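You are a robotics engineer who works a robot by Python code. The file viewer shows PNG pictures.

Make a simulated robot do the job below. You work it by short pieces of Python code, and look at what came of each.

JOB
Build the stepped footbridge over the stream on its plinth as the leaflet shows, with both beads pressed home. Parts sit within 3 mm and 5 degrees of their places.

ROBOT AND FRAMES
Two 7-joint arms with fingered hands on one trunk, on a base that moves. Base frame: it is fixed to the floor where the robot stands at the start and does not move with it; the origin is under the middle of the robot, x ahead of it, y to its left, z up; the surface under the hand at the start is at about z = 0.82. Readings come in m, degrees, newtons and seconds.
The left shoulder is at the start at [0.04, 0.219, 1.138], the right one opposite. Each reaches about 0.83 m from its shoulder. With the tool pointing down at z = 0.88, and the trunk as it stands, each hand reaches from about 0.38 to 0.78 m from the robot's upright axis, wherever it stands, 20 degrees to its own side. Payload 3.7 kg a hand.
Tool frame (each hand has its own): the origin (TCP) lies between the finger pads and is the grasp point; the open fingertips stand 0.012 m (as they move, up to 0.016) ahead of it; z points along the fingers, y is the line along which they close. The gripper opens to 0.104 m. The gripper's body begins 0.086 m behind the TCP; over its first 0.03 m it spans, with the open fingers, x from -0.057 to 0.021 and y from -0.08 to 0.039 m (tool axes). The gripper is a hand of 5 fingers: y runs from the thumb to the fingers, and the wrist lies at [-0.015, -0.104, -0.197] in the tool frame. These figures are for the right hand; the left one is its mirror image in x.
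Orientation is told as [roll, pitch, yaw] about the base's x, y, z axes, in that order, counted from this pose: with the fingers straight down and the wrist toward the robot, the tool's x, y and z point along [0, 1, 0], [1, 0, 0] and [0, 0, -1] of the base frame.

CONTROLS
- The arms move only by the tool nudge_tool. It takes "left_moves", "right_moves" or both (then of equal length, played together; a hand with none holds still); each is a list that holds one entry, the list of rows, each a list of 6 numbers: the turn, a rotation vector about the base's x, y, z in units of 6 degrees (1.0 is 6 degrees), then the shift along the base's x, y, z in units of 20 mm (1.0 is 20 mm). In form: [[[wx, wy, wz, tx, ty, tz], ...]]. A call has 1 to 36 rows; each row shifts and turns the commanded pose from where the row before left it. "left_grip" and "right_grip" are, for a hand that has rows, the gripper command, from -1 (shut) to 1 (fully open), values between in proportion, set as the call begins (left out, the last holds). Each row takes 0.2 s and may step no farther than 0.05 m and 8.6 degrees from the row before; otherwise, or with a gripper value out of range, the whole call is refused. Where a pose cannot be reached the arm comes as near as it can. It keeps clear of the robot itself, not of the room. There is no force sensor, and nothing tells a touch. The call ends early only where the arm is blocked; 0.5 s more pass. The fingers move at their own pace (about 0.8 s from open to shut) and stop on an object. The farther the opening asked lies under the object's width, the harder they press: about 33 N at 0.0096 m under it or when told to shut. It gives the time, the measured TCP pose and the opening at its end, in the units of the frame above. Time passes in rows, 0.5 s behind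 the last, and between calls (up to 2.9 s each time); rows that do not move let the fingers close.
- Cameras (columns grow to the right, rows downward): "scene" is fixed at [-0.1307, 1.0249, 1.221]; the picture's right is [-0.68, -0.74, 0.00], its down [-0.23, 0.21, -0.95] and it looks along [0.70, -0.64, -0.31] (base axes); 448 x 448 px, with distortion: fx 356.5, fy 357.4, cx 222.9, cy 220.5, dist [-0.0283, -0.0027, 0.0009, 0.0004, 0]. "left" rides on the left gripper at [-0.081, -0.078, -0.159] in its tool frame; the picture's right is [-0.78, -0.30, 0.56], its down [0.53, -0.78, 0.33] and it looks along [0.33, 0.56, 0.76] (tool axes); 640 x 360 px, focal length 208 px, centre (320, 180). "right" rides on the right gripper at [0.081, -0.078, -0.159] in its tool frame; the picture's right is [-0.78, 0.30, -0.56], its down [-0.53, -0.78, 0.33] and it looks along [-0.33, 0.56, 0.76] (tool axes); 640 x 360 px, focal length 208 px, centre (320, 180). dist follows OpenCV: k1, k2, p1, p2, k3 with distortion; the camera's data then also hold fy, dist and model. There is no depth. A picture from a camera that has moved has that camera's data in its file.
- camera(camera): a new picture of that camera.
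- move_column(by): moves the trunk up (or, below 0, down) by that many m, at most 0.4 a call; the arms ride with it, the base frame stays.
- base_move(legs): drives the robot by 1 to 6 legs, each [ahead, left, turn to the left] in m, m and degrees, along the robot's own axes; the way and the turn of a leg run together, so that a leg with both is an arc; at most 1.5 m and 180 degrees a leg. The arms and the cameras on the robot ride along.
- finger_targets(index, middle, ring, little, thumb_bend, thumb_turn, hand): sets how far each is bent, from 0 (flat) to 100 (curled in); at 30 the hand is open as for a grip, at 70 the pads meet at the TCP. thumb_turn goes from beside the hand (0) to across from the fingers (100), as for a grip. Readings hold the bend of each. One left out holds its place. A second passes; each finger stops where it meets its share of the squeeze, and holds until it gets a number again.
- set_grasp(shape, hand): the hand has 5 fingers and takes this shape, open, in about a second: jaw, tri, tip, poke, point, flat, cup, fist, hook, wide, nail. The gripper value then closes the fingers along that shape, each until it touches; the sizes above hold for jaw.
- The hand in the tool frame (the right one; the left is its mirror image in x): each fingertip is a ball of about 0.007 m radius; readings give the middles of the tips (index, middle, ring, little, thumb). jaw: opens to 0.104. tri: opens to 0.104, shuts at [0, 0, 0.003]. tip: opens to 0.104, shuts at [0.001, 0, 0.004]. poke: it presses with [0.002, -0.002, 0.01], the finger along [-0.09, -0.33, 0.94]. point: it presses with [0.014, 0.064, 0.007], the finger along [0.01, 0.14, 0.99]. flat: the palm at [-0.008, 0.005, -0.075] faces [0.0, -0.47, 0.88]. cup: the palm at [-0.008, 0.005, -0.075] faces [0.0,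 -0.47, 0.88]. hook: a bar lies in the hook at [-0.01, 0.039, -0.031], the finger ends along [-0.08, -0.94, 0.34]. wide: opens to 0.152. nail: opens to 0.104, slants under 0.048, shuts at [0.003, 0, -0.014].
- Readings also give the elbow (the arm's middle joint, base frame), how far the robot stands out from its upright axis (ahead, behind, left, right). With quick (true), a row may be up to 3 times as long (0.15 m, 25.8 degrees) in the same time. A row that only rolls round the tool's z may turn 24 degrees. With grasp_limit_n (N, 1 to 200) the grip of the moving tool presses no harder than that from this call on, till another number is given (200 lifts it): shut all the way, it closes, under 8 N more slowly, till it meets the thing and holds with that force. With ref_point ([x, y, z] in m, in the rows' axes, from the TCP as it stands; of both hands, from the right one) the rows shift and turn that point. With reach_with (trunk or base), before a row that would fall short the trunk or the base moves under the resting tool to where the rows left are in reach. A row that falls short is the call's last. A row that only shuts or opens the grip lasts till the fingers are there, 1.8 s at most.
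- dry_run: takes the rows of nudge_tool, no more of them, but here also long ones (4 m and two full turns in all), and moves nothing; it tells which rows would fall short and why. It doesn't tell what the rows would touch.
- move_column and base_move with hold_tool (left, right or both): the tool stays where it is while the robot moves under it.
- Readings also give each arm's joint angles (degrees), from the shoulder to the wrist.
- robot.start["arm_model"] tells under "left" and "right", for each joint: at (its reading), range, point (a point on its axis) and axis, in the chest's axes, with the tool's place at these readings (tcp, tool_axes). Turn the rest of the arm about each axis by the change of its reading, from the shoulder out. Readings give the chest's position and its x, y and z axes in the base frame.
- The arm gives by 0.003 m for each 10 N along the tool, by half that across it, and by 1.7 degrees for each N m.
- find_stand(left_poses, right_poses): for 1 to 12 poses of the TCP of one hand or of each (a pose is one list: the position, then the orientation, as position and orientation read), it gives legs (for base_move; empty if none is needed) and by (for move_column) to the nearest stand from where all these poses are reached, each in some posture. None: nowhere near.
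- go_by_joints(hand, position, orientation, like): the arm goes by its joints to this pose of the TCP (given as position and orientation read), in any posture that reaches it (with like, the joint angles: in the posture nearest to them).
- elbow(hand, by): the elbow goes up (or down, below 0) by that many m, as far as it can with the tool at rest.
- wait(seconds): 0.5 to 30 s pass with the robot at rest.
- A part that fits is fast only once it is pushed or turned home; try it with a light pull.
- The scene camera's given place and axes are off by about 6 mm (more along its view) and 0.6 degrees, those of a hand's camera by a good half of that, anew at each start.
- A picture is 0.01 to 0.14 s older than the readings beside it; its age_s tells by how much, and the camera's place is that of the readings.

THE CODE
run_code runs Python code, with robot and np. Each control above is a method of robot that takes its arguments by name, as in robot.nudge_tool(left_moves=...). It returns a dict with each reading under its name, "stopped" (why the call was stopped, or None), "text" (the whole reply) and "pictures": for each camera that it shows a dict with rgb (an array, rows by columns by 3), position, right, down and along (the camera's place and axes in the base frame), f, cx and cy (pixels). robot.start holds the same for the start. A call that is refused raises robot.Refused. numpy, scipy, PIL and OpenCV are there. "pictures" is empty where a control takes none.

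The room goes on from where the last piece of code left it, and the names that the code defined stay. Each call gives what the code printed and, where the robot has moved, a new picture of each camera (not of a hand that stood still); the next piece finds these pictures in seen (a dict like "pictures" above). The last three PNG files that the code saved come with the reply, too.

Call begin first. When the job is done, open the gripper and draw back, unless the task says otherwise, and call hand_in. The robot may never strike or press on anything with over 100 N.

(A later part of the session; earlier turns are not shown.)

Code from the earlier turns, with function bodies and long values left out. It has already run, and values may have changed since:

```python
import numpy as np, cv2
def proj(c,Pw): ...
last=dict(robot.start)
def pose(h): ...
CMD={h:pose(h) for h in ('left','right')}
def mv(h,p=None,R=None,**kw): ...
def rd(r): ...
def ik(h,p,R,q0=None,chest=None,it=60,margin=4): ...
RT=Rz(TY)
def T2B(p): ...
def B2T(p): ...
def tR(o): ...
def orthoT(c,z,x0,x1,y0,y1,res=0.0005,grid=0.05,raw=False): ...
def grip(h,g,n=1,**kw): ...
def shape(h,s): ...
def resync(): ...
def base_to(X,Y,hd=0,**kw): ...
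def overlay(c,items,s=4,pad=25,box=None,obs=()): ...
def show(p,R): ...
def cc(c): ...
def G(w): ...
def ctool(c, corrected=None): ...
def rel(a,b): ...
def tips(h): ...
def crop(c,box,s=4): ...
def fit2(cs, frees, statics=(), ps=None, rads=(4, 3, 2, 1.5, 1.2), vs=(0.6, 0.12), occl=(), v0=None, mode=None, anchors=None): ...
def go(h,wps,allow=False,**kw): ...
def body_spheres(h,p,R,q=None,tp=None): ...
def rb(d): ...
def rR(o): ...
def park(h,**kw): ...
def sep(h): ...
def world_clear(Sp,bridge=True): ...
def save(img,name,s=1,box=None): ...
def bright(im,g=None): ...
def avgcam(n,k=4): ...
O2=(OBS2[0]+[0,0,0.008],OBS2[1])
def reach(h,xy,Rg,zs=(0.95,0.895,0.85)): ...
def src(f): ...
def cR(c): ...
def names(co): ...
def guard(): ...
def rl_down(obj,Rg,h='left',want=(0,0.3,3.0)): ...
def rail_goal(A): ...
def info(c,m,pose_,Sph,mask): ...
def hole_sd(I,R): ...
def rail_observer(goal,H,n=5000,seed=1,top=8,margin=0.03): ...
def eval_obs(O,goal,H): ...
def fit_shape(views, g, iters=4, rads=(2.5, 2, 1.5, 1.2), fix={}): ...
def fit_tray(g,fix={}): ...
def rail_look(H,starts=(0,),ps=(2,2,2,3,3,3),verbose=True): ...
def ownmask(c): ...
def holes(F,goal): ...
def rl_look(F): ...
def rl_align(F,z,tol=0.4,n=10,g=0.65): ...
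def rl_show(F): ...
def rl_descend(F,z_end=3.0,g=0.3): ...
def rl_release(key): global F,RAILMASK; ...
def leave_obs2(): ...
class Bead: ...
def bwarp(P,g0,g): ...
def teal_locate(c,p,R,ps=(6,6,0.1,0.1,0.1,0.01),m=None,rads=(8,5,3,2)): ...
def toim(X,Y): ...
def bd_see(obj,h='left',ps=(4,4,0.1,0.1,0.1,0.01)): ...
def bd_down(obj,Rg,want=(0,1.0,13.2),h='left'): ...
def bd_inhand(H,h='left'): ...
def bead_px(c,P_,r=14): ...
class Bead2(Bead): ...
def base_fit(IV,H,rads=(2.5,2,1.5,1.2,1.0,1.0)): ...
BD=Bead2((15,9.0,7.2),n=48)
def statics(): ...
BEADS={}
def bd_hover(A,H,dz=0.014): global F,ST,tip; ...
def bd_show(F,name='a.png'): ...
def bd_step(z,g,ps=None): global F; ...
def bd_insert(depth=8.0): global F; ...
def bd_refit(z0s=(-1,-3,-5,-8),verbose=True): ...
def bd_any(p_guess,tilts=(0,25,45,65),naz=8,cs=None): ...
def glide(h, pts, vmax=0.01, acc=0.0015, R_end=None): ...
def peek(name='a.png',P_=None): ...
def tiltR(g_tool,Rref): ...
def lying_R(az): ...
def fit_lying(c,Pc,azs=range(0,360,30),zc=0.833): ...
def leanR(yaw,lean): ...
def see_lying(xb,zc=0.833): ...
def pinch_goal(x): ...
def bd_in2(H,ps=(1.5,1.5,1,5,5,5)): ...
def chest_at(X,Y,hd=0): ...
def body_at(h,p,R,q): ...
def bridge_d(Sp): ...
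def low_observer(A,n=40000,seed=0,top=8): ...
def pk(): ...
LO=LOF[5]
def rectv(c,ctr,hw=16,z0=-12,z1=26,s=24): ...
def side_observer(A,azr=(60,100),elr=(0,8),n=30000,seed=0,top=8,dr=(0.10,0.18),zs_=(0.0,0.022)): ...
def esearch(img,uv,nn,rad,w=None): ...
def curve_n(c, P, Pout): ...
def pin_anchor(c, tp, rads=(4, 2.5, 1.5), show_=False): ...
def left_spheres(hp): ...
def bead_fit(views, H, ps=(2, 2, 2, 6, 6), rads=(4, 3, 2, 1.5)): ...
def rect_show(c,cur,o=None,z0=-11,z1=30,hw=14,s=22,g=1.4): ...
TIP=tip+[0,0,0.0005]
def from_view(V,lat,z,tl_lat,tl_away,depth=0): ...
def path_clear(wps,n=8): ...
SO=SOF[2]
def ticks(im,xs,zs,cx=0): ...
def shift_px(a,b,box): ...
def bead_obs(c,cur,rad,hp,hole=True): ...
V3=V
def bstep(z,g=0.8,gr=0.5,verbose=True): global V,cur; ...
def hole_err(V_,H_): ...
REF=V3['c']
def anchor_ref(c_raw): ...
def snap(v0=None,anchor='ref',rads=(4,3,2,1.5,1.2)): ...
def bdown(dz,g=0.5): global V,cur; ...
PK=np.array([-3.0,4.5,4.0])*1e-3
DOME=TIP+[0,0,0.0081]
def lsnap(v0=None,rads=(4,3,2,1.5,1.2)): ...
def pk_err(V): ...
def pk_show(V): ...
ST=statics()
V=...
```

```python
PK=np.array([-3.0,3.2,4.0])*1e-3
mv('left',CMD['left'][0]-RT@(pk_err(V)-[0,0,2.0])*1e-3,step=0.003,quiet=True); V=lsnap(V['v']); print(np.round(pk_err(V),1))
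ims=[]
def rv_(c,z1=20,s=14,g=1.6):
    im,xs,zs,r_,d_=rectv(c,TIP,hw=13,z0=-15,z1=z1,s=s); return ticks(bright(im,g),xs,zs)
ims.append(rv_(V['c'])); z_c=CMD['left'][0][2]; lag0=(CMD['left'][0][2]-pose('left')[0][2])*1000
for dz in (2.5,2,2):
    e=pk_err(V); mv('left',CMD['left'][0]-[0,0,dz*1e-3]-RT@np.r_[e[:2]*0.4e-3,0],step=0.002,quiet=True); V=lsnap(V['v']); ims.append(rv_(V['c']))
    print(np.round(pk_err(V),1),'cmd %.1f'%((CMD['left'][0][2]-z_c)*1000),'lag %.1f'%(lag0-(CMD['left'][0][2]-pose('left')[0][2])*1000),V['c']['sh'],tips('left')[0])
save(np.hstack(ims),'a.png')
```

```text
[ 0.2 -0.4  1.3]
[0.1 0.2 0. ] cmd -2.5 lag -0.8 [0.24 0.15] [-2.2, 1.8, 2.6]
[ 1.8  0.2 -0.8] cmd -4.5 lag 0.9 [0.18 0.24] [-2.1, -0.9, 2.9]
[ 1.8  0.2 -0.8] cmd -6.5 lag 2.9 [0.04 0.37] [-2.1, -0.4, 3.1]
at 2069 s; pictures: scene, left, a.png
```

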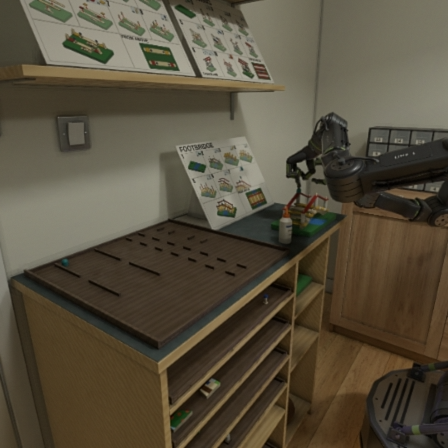

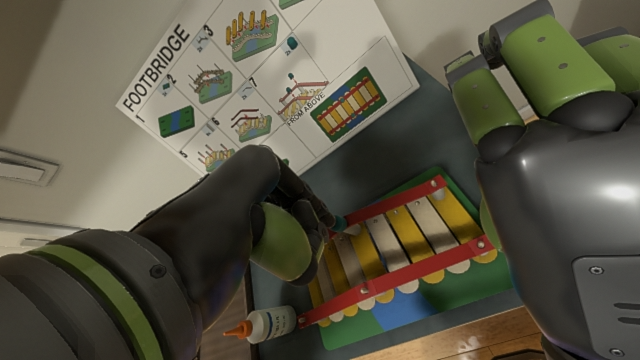

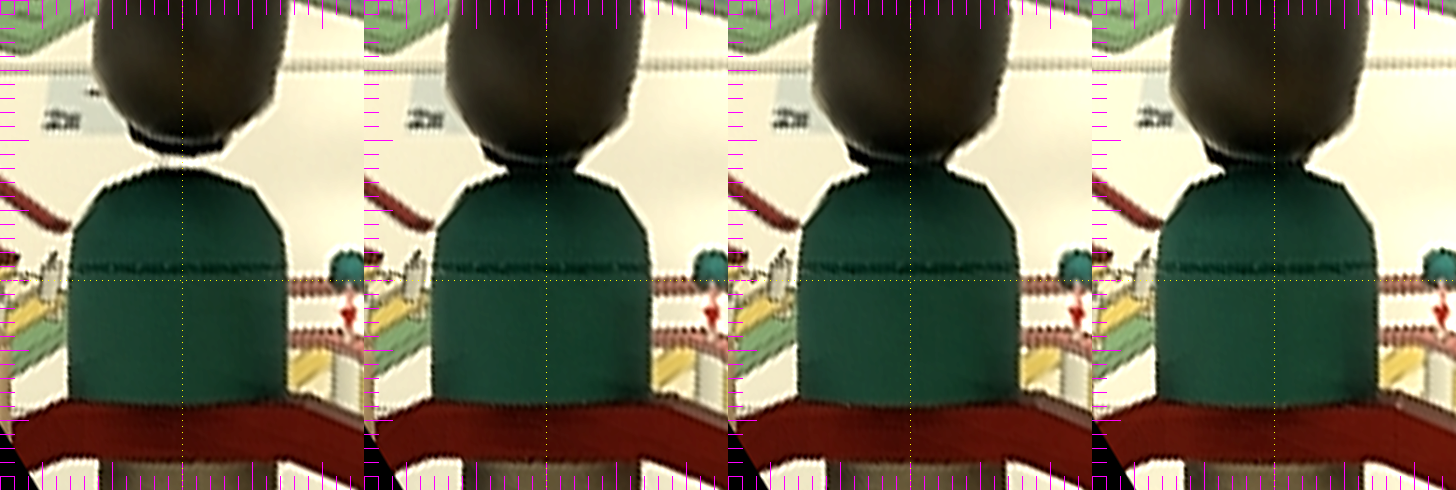

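```python
ims=[]
for dz in (2,2,2):
    mv('left',CMD['left'][0]-[0,0,dz*1e-3],step=0.002,quiet=True); V=lsnap(V['v']); ims.append(rv_(V['c'])); e=pk_err(V)
    print(np.round(e,1),'cmd %.1f'%((CMD['left'][0][2]-z_c)*1000),'lag %.1f'%(lag0-(CMD['left'][0][2]-pose('left')[0][2])*1000),V['c']['sh'],tips('left')[0])
    if tips('left')[0][1]<-4 or np.abs(e[:2]).max()>5: break
save(np.hstack(ims),'a.png')
```

```text
[ 1.7  0.4 -1.2] cmd -8.5 lag 5.3 [0.27 0.64] [-3.7, -1.3, 2.0]
[ 1.7  0.4 -1.8] cmd -10.5 lag 6.6 [0.34 0.61] [-3.0, -2.3, 2.0]
[ 1.9  0.2 -1.9] cmd -12.5 lag 8.5 [0.4  0.72] [-3.0, -2.3, 2.0]
at 2071 s; pictures: scene, a.png
```

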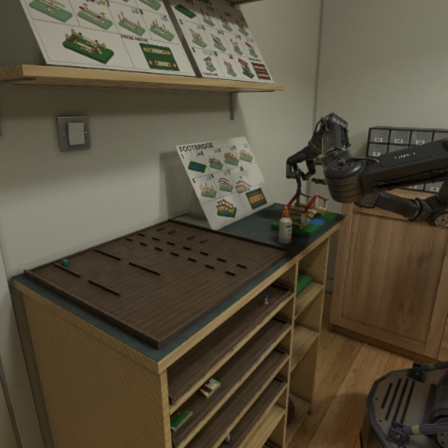

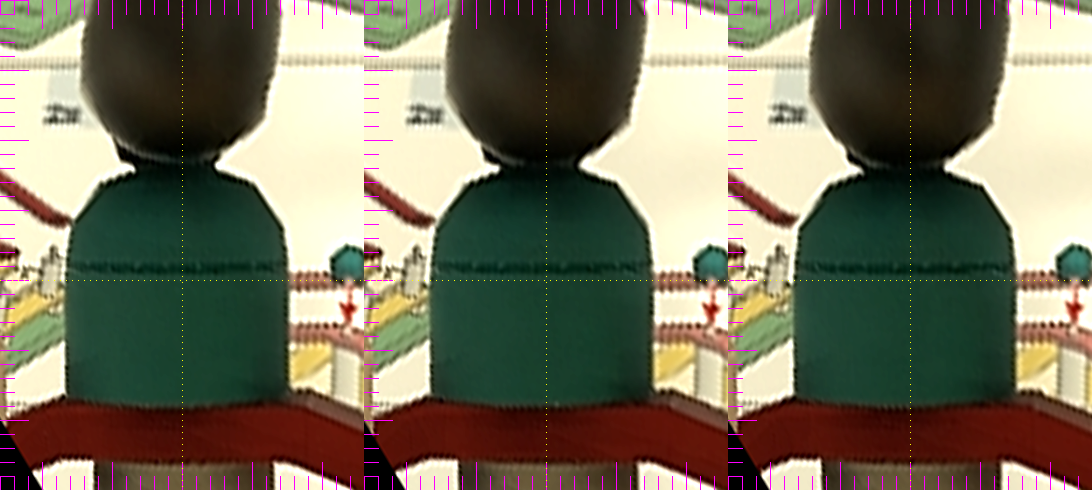

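```python
rd(robot.wait(seconds=0.5))
mv('left',CMD['left'][0]+[0,0,0.016],step=0.003,quiet=True); V=lsnap(V['v']); a=rv_(V['c'],s=20); print(V['c']['sh'],np.round(pk_err(V),1))
mv('left',TIP+[0,0,0.075],tR([0,0,0]),step=0.01,quiet=True)
shape('left','jaw'); shape('left','tri'); grip('left',G(0.026),3,grasp_limit_n=8); print(tips('left'))
HB=np.array([-0.4,2.6,13.5])*1e-3
V=lsnap(V['v'])
def gb_err(V): return RT.T@(V['hp'][0]+V['hp'][1]@HB-(TIP-[0,0,0.0084]))*1000
for z in (20,8,0.5):
    mv('left',CMD['left'][0]-RT@(gb_err(V)-[0,0,z])*1e-3,step=0.006,quiet=True); V=lsnap(V['v']); print(np.round(gb_err(V),1),V['c']['sh'])
save(np.hstack([a,rv_(V['c'],s=20)]),'a.png')
```

```text
[0.23 0.19] [-0.1  0.1  4.7]
[[-8.3, 20.0, 4.7], [8.7, 20.2, 3.7], [-0.2, -20.8, 2.2]]
[-1.2  0.  21.7] [0.22 0.05]
[ 0.8 -0.2  7.2] [0.17 0.02]
[-0.1 -0.1  1.2] [0.16 0.06]
at 2084 s; pictures: scene, left, a.png
```

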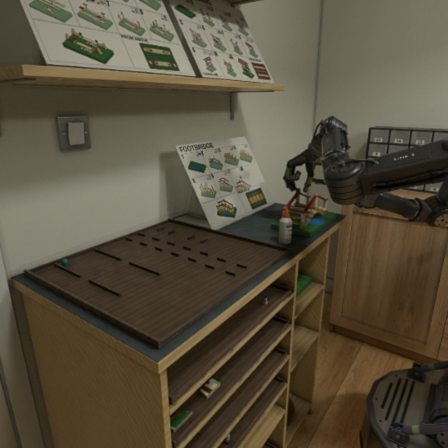

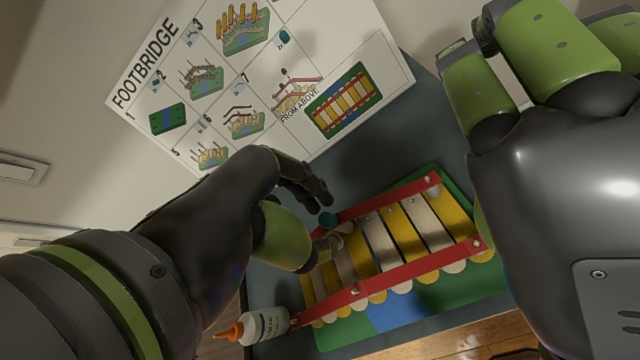

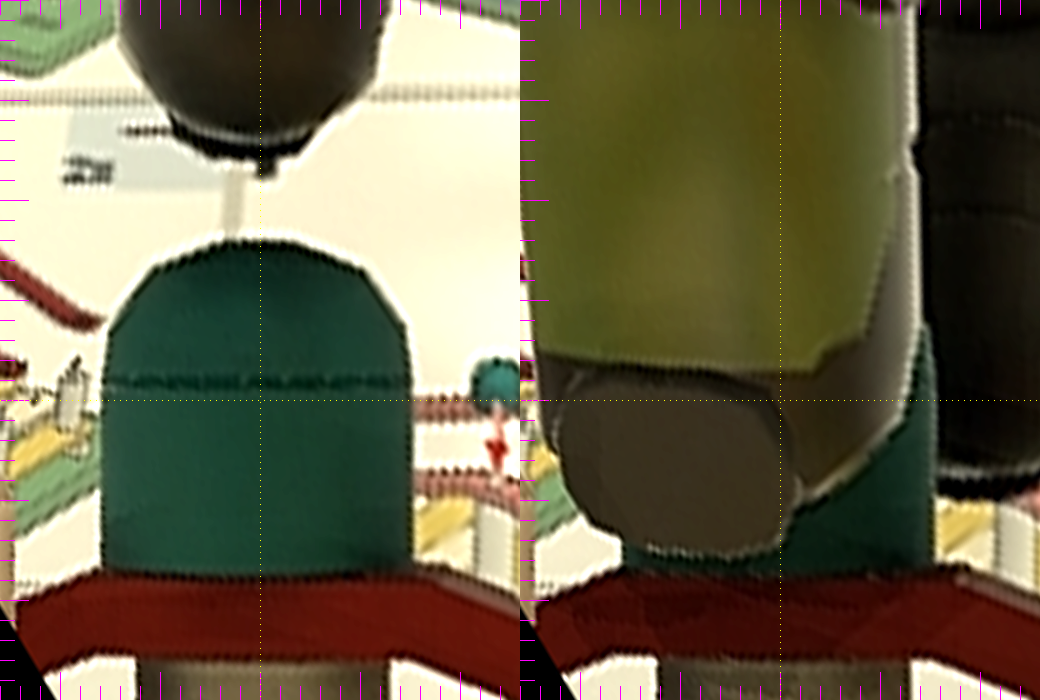

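```python
mv('left',CMD['left'][0]-[0,0,0.002],step=0.002,quiet=True)
for w in (0.018,0.0125,0.009): grip('left',G(w),2,grasp_limit_n=5)
V=lsnap(V['v']); print(np.round(gb_err(V),1),V['c']['sh'],round(sep('left'),1))
def rv0(c,s=14,g=1.9):
    q=dict(REF); q['rgb']=c['rgb']; im,xs,zs,r_,d_=rectv(q,TIP,hw=13,z0=-24,z1=8,s=s); return ticks(bright(im,g),xs,zs)
ims=[rv0(V['c'])]; z_c=CMD['left'][0][2]; lag0=(CMD['left'][0][2]-pose('left')[0][2])*1000; sh0=V['c']['sh']
for i in range(3):
    mv('left',CMD['left'][0]+[0,0,0.001],step=0.002,quiet=True); V=lsnap(V['v']); ims.append(rv0(V['c']))
    print(np.round(gb_err(V),1),V['c']['sh'],round(sep('left'),1),'lag %.1f'%((CMD['left'][0][2]-pose('left')[0][2])*1000-lag0))
    if sh0[1]-V['c']['sh'][1]>0.8: break
save(np.hstack(ims),'a.png')
```

```text
[ 0.4 -0.1 -1.3] [0.32 0.04] 26.0
[ 0.2 -0.1 -0.9] [ 0.18 -0.07] 26.4 lag 0.6
[ 0.5 -0.3 -0.5] [ 0.17 -0.93] 25.8 lag 1.2
at 2089 s; pictures: scene, left, a.png
```

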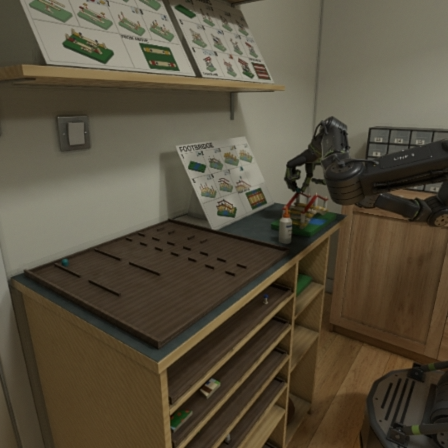

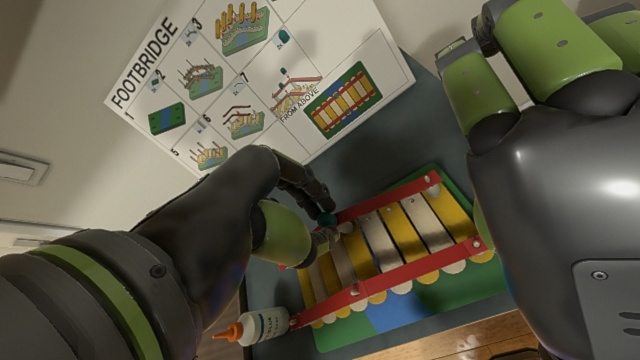

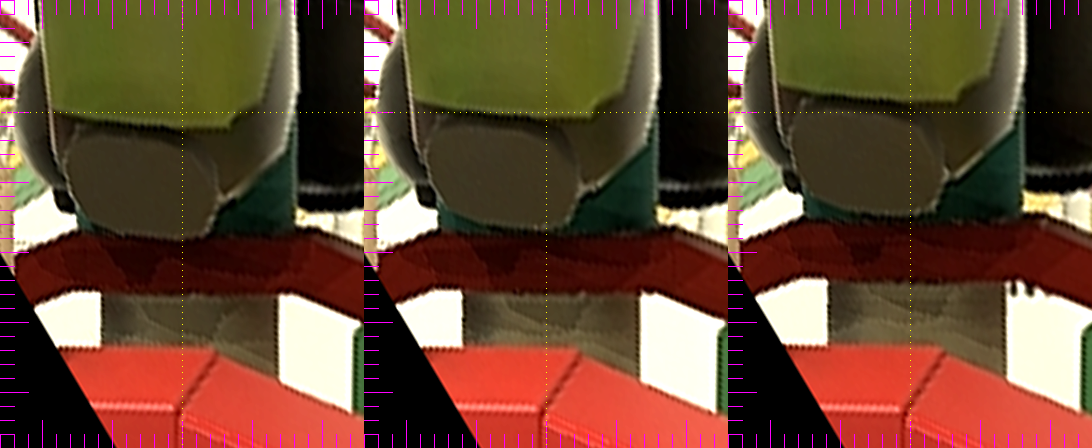

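```python
mv('left',CMD['left'][0]-[0,0,0.003],step=0.001,quiet=True); V=lsnap(V['v']); print(np.round(gb_err(V),1),V['c']['sh']); ims=[rv0(V['c'])]
grip('left',G(0.017),2); grip('left',G(0.026),2)
mv('left',CMD['left'][0]+[0,0,0.03],step=0.004,quiet=True); V=lsnap(V['v']); print(V['c']['sh']); ims.append(rv0(V['c'])); ims.append(rv0(V3['c']))
save(np.hstack(ims),'a.png')
mv('left',CMD['left'][0]+[0,0,0.06],step=0.01,quiet=True)
```

```text
[-0.2 -0.4 -1.2] [0.42 0.17]
[0.32 0.14]
at 2095 s; pictures: scene, left, a.png
```

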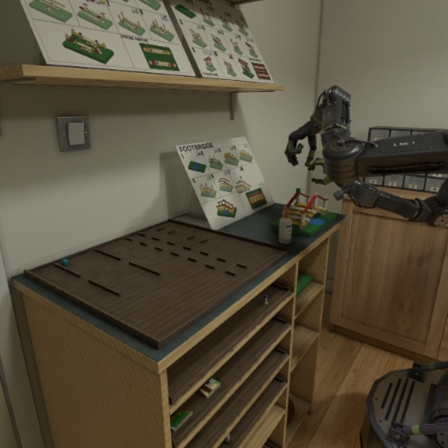

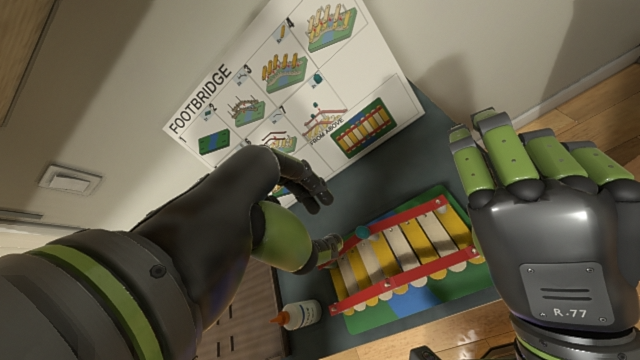

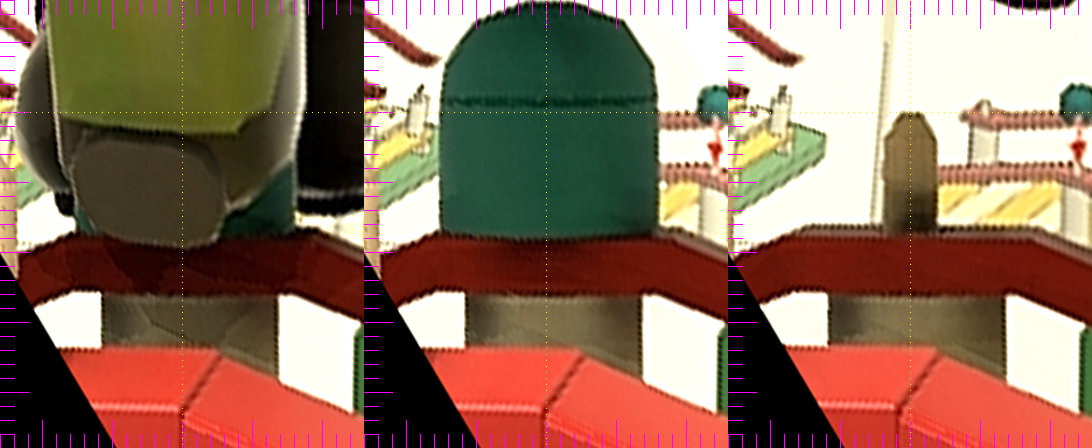

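```python
park('left',step=0.025)
wps=[(SO[0]+RT@[0,-0.04,0.04],SO[1]),(T2B([0.62,-0.33,1.04]),tR([5,-30,25])),(rb([0.50,-0.22,1.08]),rR([0,0,20]))]
print(path_clear(wps)); r=go('right',wps,step=0.025,dry=True,allow=True)
if not r.get('bad'): go('right',wps,step=0.025)
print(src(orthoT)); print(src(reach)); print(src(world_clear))
```

```text
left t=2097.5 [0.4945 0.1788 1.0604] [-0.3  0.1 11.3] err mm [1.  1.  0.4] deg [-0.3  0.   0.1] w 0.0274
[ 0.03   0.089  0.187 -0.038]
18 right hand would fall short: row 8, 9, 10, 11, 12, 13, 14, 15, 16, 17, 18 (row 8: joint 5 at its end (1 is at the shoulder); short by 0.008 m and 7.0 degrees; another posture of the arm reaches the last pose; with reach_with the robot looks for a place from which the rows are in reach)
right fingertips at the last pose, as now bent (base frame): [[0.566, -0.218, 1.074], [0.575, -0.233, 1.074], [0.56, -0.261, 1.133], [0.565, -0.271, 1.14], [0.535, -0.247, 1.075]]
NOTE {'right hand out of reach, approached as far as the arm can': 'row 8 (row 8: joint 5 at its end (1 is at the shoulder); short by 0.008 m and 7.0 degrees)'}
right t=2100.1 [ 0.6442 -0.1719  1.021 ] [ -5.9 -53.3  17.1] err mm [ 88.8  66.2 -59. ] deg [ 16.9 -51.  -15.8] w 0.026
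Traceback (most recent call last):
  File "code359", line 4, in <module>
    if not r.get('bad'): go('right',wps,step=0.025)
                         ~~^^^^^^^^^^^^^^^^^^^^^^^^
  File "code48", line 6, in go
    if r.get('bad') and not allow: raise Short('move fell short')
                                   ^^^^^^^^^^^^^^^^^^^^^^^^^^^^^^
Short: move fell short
at 2100 s; pictures: scene, right, left
```

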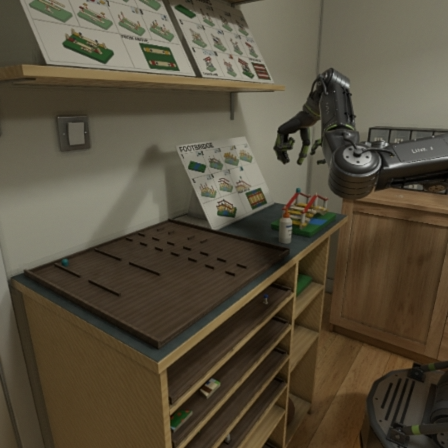

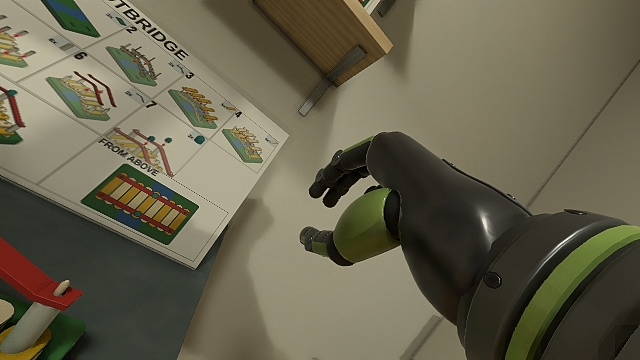

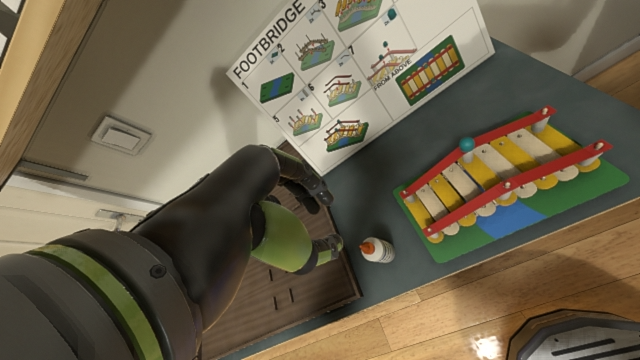

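```python
resync(); print(last['right_joint angles'],np.round(B2T(CMD['right'][0]),3))
def dry_ok(h,wps,**kw):
    r=go(h,wps,dry=True,allow=True,**kw); return 'every row is in reach' in r['text']
up=np.array([0,0,1.])
wps=[(SO[0]+RT@[0.02,-0.04,0.05],SO[1]),(LO[0]+RT@[-0.03,-0.08,0.07],LO[1]),(O2[0]+RT@[0,-0.06,0.06],O2[1]),(T2B([0.62,-0.33,1.02]),tR([5,-20,45])),(rb([0.50,-0.22,1.08]),rR([0,0,20]))]
print(path_clear(wps)); print(dry_ok('right',wps,step=0.025))
```

```text
[37.9, 39.0, -42.5, 118.3, 163.3, 57.8, -120.9] [ 0.596 -0.298  1.021]
[ 0.047  0.116  0.197 -0.   ]
Traceback (most recent call last):
  File "code360", line 3, in dry_ok
    r=go(h,wps,dry=True,allow=True,**kw); return 'every row is in reach' in r['text']
  File "code48", line 5, in go
    r=_go(h,wps,**kw)
  File "code267", line 11, in _go
    guard(); return _go0(*a,**k)
    ~~~~~^^
  File "code267", line 7, in guard
    for k in PROTF: assert callable(globals()[k]),k+' overwritten'
                           ~~~~~~~~^^^^^^^^^^^^^^
AssertionError: up overwritten
at 2100 s; pictures: none, as the robot has not moved
```

```python
import linecache,re,gc,types
cands=[o for o in gc.get_objects() if isinstance(o,types.FunctionType) and o.__name__=='up']; print(cands)
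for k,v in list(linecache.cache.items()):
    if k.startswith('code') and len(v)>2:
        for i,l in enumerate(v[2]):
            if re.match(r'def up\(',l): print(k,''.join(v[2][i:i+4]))
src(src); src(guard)
users=[k for k,f in list(globals().items()) if isinstance(f,types.FunctionType) and 'up' in f.__code__.co_names]; print(users)
```

```text
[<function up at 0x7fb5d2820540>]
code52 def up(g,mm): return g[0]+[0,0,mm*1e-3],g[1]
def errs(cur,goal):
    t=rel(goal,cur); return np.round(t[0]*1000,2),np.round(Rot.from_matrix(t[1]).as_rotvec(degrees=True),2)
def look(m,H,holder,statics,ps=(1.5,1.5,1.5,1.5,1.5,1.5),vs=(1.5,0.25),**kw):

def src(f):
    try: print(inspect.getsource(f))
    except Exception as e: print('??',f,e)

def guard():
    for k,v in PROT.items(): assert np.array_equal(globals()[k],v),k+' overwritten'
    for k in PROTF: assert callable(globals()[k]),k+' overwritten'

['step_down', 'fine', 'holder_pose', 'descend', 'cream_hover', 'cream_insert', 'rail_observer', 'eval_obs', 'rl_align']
at 2100 s; pictures: none, as the robot has not moved
```

```python
up=cands[0]; guard()
if dry_ok('right',wps,step=0.025): go('right',wps,step=0.025); print(last['right_joint angles'])
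```

```text
29 every row is in reach
right fingertips at the last pose, as now bent (base frame): [[0.568, -0.221, 1.075], [0.577, -0.236, 1.075], [0.563, -0.263, 1.134], [0.567, -0.273, 1.141], [0.537, -0.249, 1.076]]
right t=2107.1 [ 0.5565 -0.2382  1.0788] [-0.1  0.1 31.1] err mm [ 1.1 -0.1 -1.2] deg [-0.1  0.  -0.1] w 0.026
[105.5, 58.8, -84.1, 108.1, 84.5, -73.9, 31.7]
at 2107 s; pictures: scene, right
```

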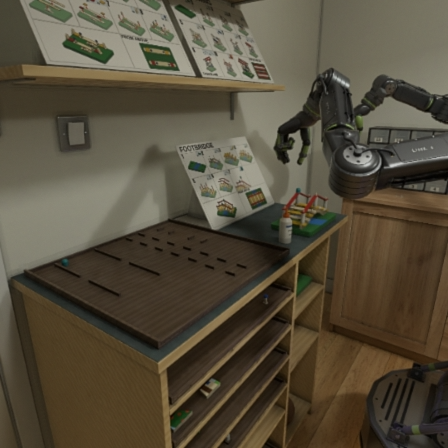

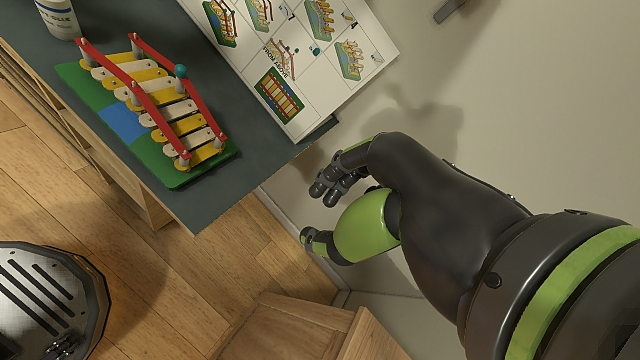

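```python
base_to(0.02,0.15,0)
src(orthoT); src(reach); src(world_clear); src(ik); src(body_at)
```

```text
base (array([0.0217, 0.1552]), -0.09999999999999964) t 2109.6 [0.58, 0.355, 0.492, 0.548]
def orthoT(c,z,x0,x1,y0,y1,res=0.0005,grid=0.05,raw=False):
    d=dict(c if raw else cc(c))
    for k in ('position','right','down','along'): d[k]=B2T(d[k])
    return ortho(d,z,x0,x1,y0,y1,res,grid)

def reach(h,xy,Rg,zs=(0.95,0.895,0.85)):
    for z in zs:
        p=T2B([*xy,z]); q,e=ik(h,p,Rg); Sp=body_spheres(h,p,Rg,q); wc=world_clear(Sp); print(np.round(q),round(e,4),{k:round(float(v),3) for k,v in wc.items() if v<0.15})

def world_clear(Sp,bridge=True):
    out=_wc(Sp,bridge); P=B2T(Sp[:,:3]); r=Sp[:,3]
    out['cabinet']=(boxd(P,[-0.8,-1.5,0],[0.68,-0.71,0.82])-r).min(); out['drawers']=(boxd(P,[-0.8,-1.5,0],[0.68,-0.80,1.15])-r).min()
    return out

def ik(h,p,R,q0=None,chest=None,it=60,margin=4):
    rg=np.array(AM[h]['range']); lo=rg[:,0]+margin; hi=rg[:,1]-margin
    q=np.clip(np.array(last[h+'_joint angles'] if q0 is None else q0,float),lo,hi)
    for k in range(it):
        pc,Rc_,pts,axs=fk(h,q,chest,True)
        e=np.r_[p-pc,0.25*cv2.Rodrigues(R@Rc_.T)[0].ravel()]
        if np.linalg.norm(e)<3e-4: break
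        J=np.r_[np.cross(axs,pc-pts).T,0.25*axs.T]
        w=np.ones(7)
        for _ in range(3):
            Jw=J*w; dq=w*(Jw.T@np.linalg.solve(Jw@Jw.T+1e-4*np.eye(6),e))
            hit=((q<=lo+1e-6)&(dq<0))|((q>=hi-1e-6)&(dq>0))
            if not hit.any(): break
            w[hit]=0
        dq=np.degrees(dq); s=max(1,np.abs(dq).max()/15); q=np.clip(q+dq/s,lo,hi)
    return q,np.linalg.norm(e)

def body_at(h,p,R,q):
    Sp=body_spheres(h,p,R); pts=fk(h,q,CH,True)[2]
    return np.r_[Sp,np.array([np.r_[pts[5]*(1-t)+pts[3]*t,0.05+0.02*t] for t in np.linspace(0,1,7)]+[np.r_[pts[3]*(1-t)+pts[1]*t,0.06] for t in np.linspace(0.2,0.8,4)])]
at 2110 s; pictures: scene, right, left
```

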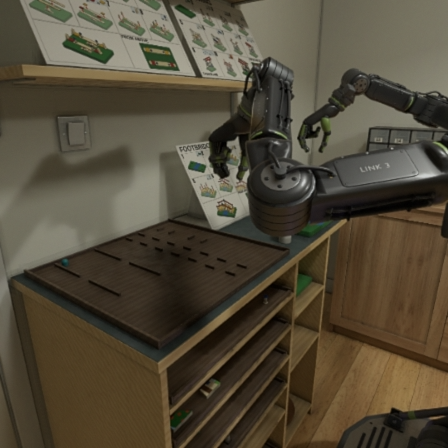

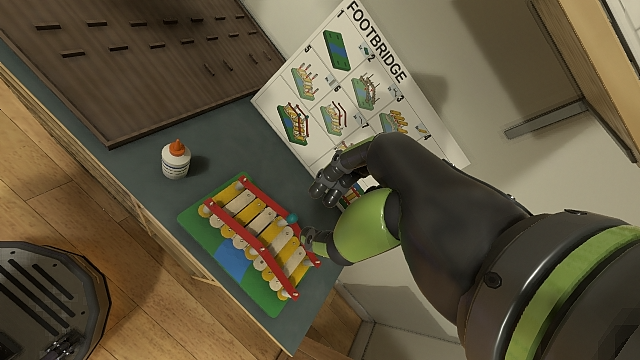

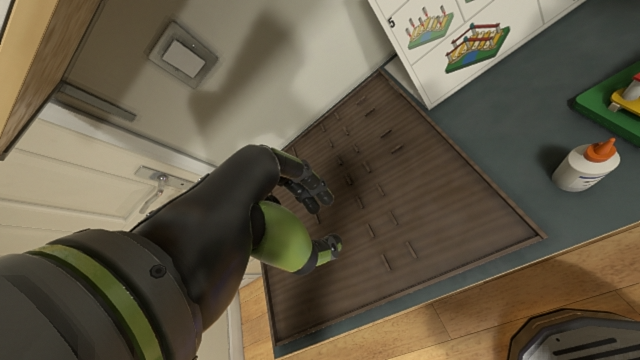

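```python
base_to(0.10,0.40,-28)
print(np.round(B2T(CMD['left'][0]),3),np.round(B2T(CMD['right'][0]),3))
for o in ([0,0,0],[0,-10,0],[0,-10,20],[0,-10,-20]):
    print(o); reach('left',(0.888,0.588),tR(o),zs=(0.90,0.839))
```

```text
base (array([0.0934, 0.407 ]), -27.5) t 2112.7 [0.579, 0.356, 0.495, 0.543]
[0.65  0.342 1.061] [ 0.438 -0.023  1.079]
[0, 0, 0]
[ 61.  51. -42.  58.  46. -66.  26.] 0.0002 {'table': 0.067, 'tray': 0.024, 'wall': 0.006, 'shelf': 0.063}
[ 56.  49. -44.  55.  45. -58.  27.] 0.0 {'table': 0.006, 'tray': -0.037, 'wall': 0.006, 'shelf': 0.12}
[0, -10, 0]
[ 53.  57. -42.  70.  40. -58.  37.] 0.0001 {'table': 0.063, 'tray': 0.02, 'wall': 0.013, 'shelf': 0.084}
[ 48.  54. -44.  66.  37. -50.  40.] 0.0 {'table': 0.002, 'tray': -0.041, 'wall': 0.013, 'shelf': 0.14}
[0, -10, 20]
[ 57.  51. -46.  69.  25. -72.  59.] 0.0 {'table': 0.063, 'tray': 0.02, 'wall': 0.012, 'shelf': 0.084}
[ 52.  49. -47.  65.  22. -65.  63.] 0.0 {'table': 0.002, 'tray': -0.041, 'wall': 0.012, 'shelf': 0.141}
[0, -10, -20]
[ 53.  58. -39.  64.  62. -50.   4.] 0.0 {'table': 0.063, 'tray': 0.02, 'wall': 0.007, 'shelf': 0.084}
[ 48.  56. -42.  59.  63. -42.   2.] 0.0 {'table': 0.002, 'tray': -0.041, 'wall': 0.007, 'shelf': 0.139}
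at 2113 s; pictures: scene, right, left
```

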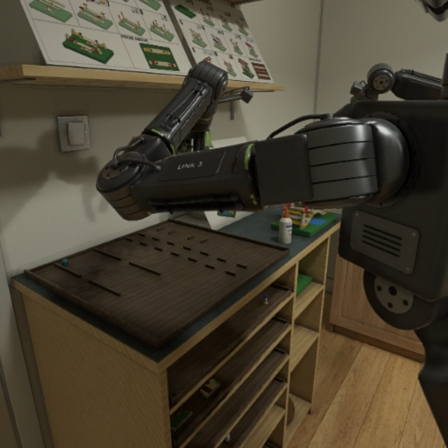

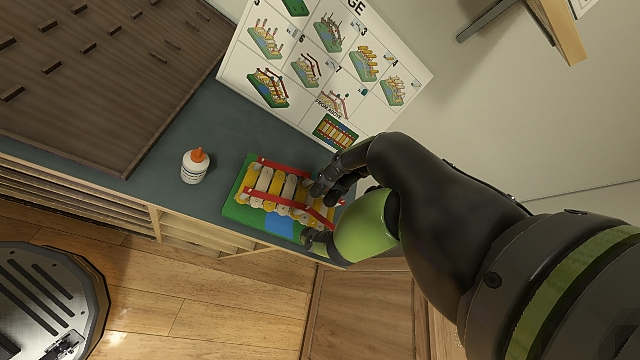

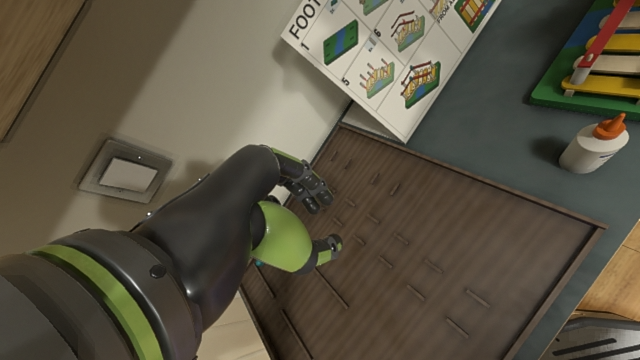

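```python
wps=[(T2B([0.66,0.50,0.95]),tR([0,0,-10])),(T2B([0.82,0.63,0.92]),tR([0,-10,0]))]
for p,R in wps:
    q,e=ik('left',p,R); wc=world_clear(body_spheres('left',p,R,q)); print(np.round(q),round(e,4),{k:round(float(v),3) for k,v in wc.items() if v<0.15})
if dry_ok('left',wps,step=0.02): go('left',wps,step=0.02)
c=avgcam('left'); save(bright(orthoT(c,0.834,0.80,0.97,0.50,0.70,res=0.0002,grid=0.02),2.0),'a.png')
obj=(T2B([0.888,0.588,0.8253]),RT.copy()); obj,c,o=bd_see(obj,ps=(8,8,0.1,0.1,0.1,0.01)); print(show(*obj),o['n'],o['e']); save(bright(overlay(cc(c),[(BD,*obj)],8,obs=[o],pad=40),1.8),'b.png')
```

```text
[ 47.  70. -39. 122.  51. -87.  59.] 0.0 {'table': 0.117, 'tray': 0.074, 'shelf': 0.12}
[ 42.  74. -39.  91.  45. -59.  47.] 0.0002 {'table': 0.083, 'tray': 0.04, 'wall': 0.081, 'shelf': 0.07}
21 every row is in reach
left fingertips at the last pose, as now bent (base frame): [[0.699, 0.775, 0.92], [0.695, 0.792, 0.92], [0.656, 0.8, 0.973], [0.651, 0.811, 0.98], [0.657, 0.775, 0.914]]
left t=2117.9 [0.6774 0.7784 0.9198] [  0.1 -10.   11.7] err mm [ 0.8 -3.6 -0.2] deg [0.1 0.  0.1] w 0.0274
(array([895.1, 587.4, 825.3]), array([ 0.,  0., -0.])) 20 0.37865625508334666
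at 2118 s; pictures: scene, left, a.png, b.png
```

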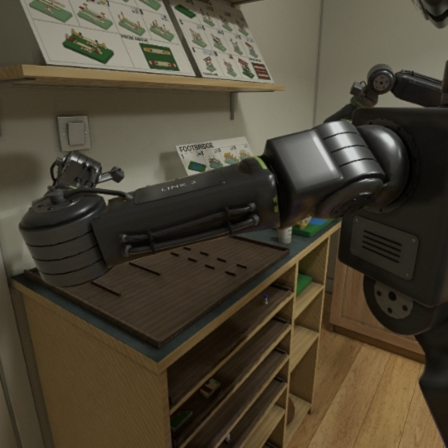

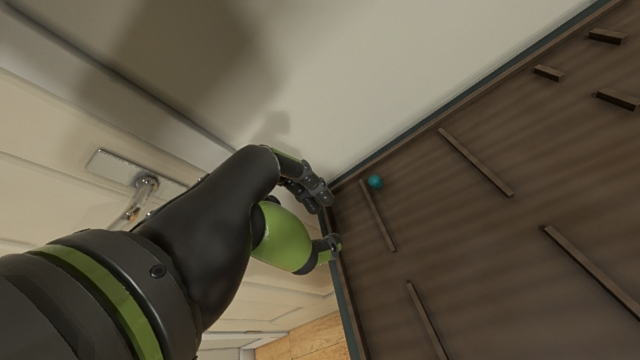

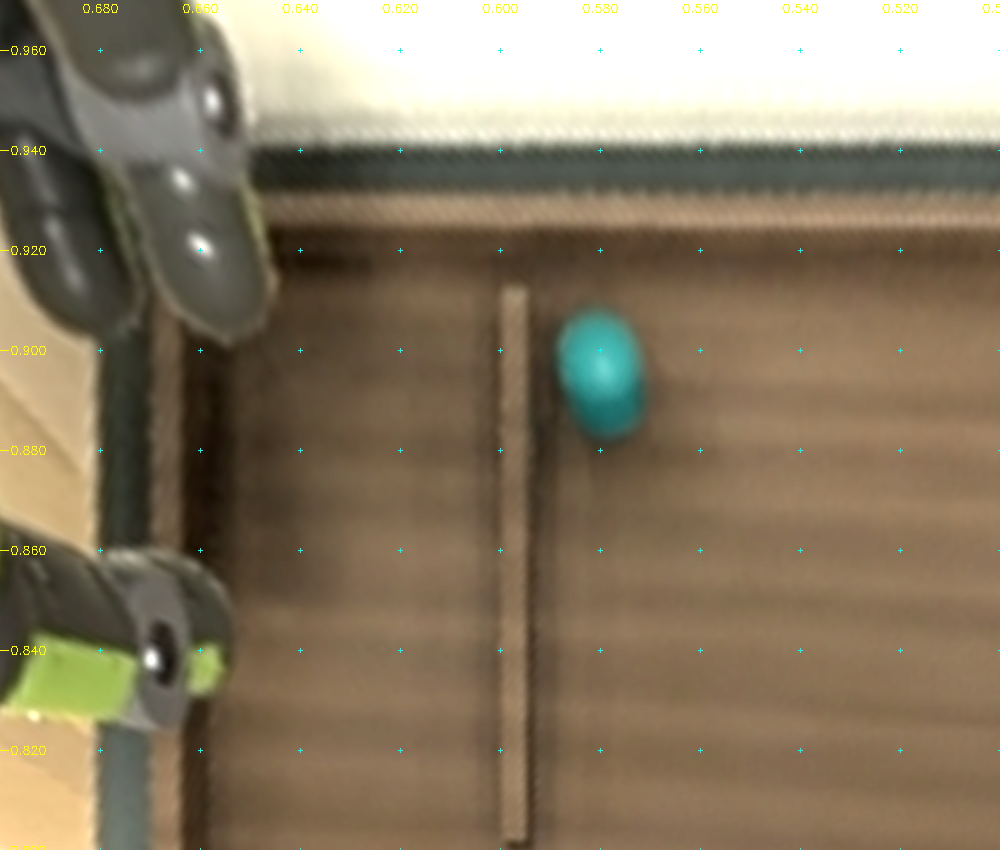

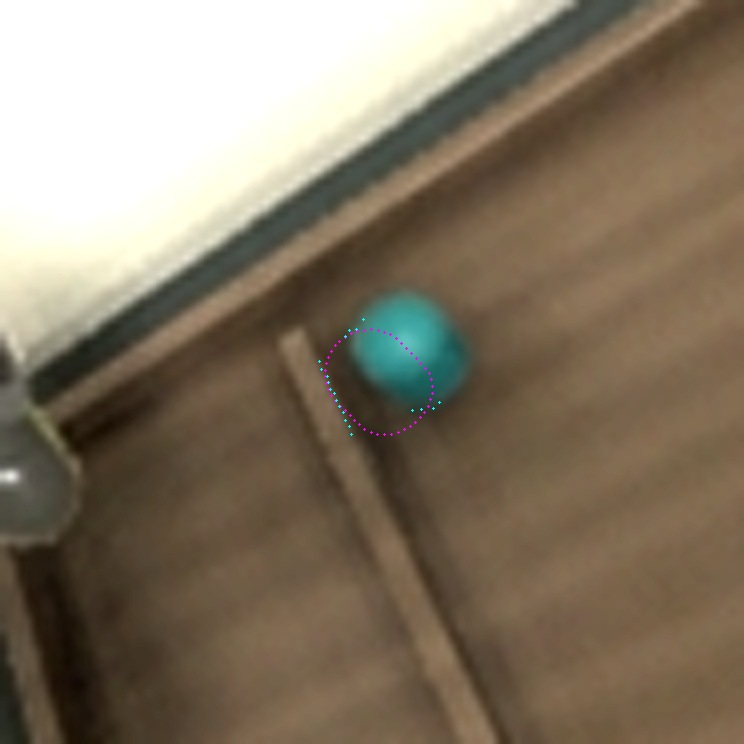

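```python
obj=(T2B([0.896,0.5797,0.8253]),RT.copy()); obj,c,o=bd_see(obj); print(show(*obj),o['n'],o['e']); save(bright(overlay(cc(c),[(BD,*obj)],8,obs=[o],pad=30),1.8),'b.png')
save(bright(orthoT(c,0.8215,0.90,0.98,0.48,0.66,res=0.0002,grid=0.01),1.3),'a.png')
Rg=tR([0,-4,-13]); hp=(obj[0]-Rg@[0,0.0018,0.0128],Rg)
q,e=ik('left',*hp); Sp=body_spheres('left',*hp,q); P=B2T(Sp[:,:3]); k=np.argsort(-(P[:,0]+Sp[:,3]))[:5]; print(np.round(q),e)
for i in k: print(np.round(P[i],3),Sp[i,3],round(P[i,0]+Sp[i,3],3))
print(np.round(B2T(np.array(last['left_fingertips'])@Rg.T+hp[0]),4))
```

```text
(array([897.2, 579.8, 825.3]), array([ 0., -0.,  0.])) 48 0.1469922852482952
[ 56.  51. -44.  54.  56. -51.  10.] 3.9994637778848414e-05
[0.932 0.609 0.888] 0.009 0.941
[0.932 0.609 0.888] 0.009 0.941
[0.931 0.612 0.896] 0.009499999999999998 0.94
[0.93  0.598 0.882] 0.009 0.939
[0.93  0.598 0.882] 0.009 0.939
[[0.9126 0.5663 0.8357]
 [0.9162 0.5847 0.8355]
 [0.8905 0.607  0.8929]
 [0.8906 0.6182 0.899 ]
 [0.8748 0.5854 0.8335]]
at 2118 s; pictures: b.png, a.png
```

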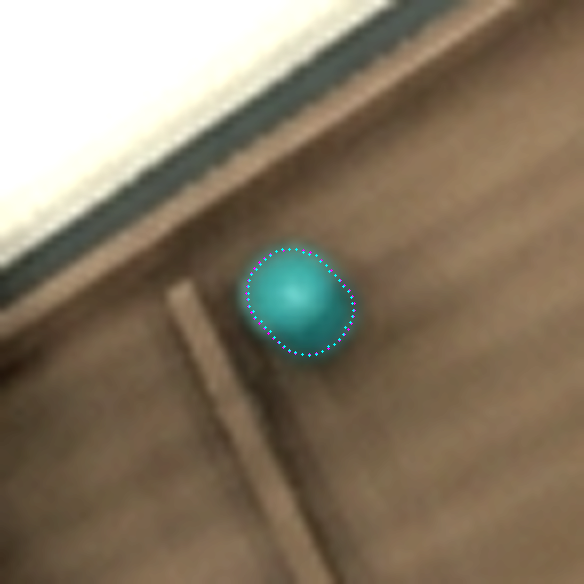

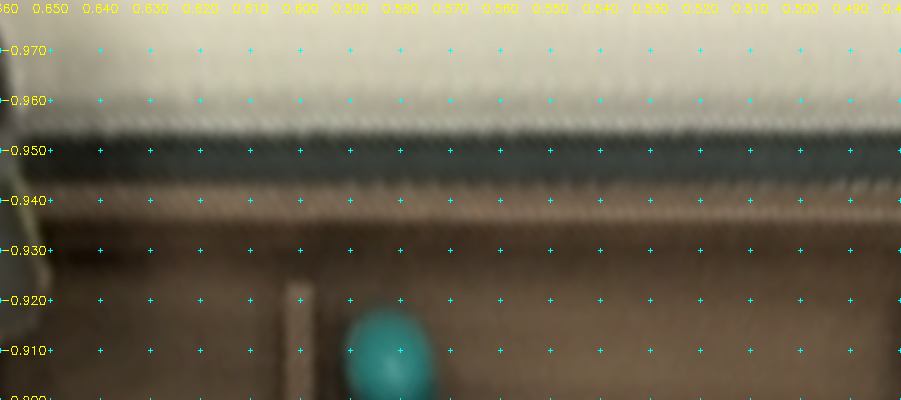

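```python
Rg=tR([0,-3,-13]); hp=(obj[0]-Rg@[0,0.0018,0.0130],Rg)
grip('left',G(0.023),2,grasp_limit_n=8)
wps=[(hp[0]+RT@[-0.012,0,0.05],Rg),(hp[0]+RT@[-0.002,0,0.028],Rg)]
if dry_ok('left',wps,step=0.01): go('left',wps,step=0.01)
obj,c,o=bd_see(obj); print(show(*obj),o['n'],o['e'],np.round(rel(ctool(c),obj)[0]*1000,1),tips('left')); save(bright(overlay(cc(c),[(BD,*obj)],8,obs=[o],pad=45),1.8),'b.png')
```

```text
12 every row is in reach
left fingertips at the last pose, as now bent (base frame): [[0.776, 0.737, 0.864], [0.776, 0.754, 0.864], [0.749, 0.771, 0.922], [0.748, 0.782, 0.929], [0.739, 0.746, 0.863]]
left t=2121.8 [0.7571 0.7457 0.8665] [ 0.2 -3.1 -1.4] err mm [-0.8 -2.3  0.3] deg [ 0.2 -0.1  0. ] w 0.0224
(array([896.6, 582.9, 825.3]), array([ 0., -0., -0.])) 37 0.14517279200378488 [ 4.6 -0.4 41.9] [[-8.3, 17.1, 4.2], [8.6, 17.8, 4.1], [0.5, -19.2, 2.2]]
at 2122 s; pictures: scene, left, b.png
```

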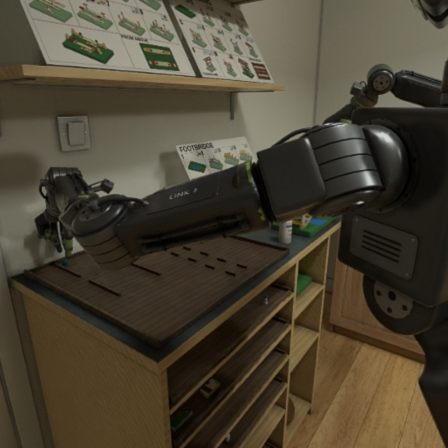

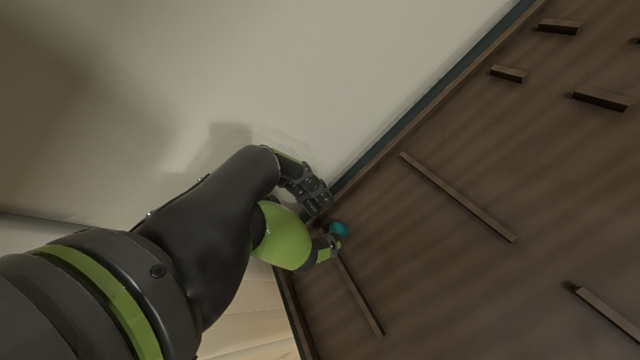

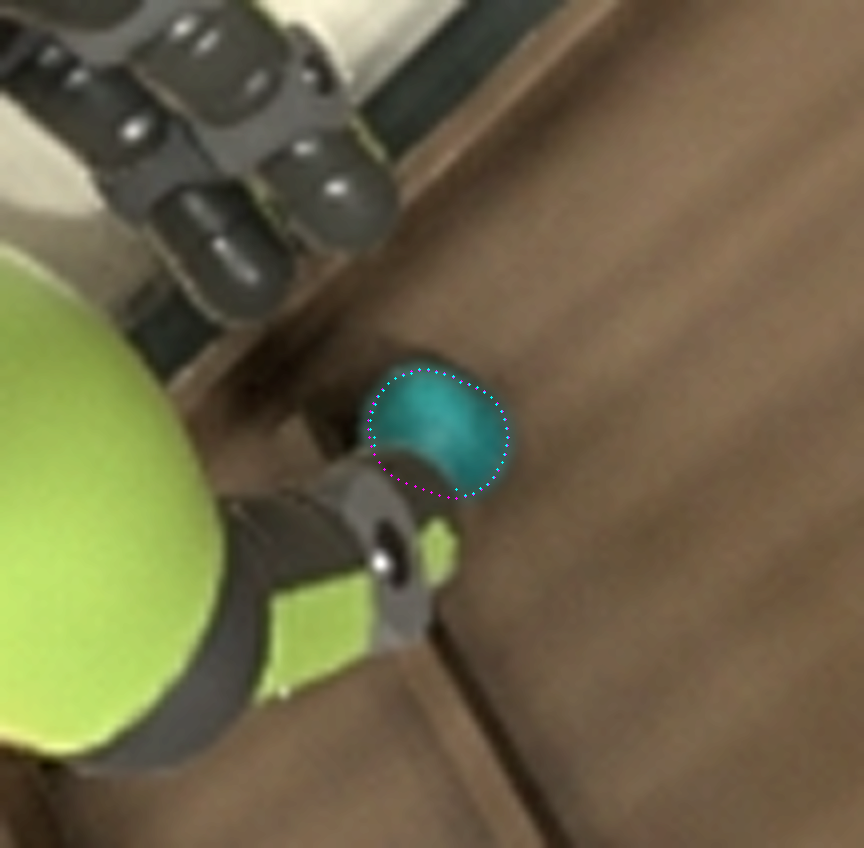

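```python
obj=bd_down(obj,Rg,want=(-0.3,1.8,13.1))
c=avgcam('left'); save(bright(crop(c,(290,185,365,260),11),2.0),'b.png'); print(tips('left'),np.round((CMD['left'][0]-pose('left')[0])*1000,1))
```

```text
seen [ 4.6 -0.5 41.9] 37 0.15 [896.5 582.9 825.3] 0.8665
  seen [-1.1  0.6 30.9] 47 0.2 [896.3 580.9 825.2] 0.8548
  seen [ 0.2  2.1 21.1] 45 0.23 [896.2 582.7 825.2] 0.8461
  seen [-0.2  0.3 15.1] 43 0.29 [894.8 582.3 825.2] 0.8409
  seen [-0.6  0.7 14.5] 43 0.29 [894.9 580.7 825.2] 0.8399
  seen [-0.1  1.6 14.7] 44 0.29 [894.7 582.3 825.1] 0.8398
  seen [-0.1  2.5 14.4] 46 0.23 [895.  582.1 825.1] 0.8378
  seen [-0.2  2.7 14.9] 47 0.28 [895.9 581.8 825.1] 0.8403
  seen [-0.8  1.3 13.7] 46 0.26 [895.9 582.7 825.1] 0.8386
[[-8.3, 17.1, 4.2], [8.6, 17.8, 4.1], [0.4, -20.0, 2.9]] [-0.4  2.  -6.3]
at 2128 s; pictures: scene, left, a.png, b.png
```

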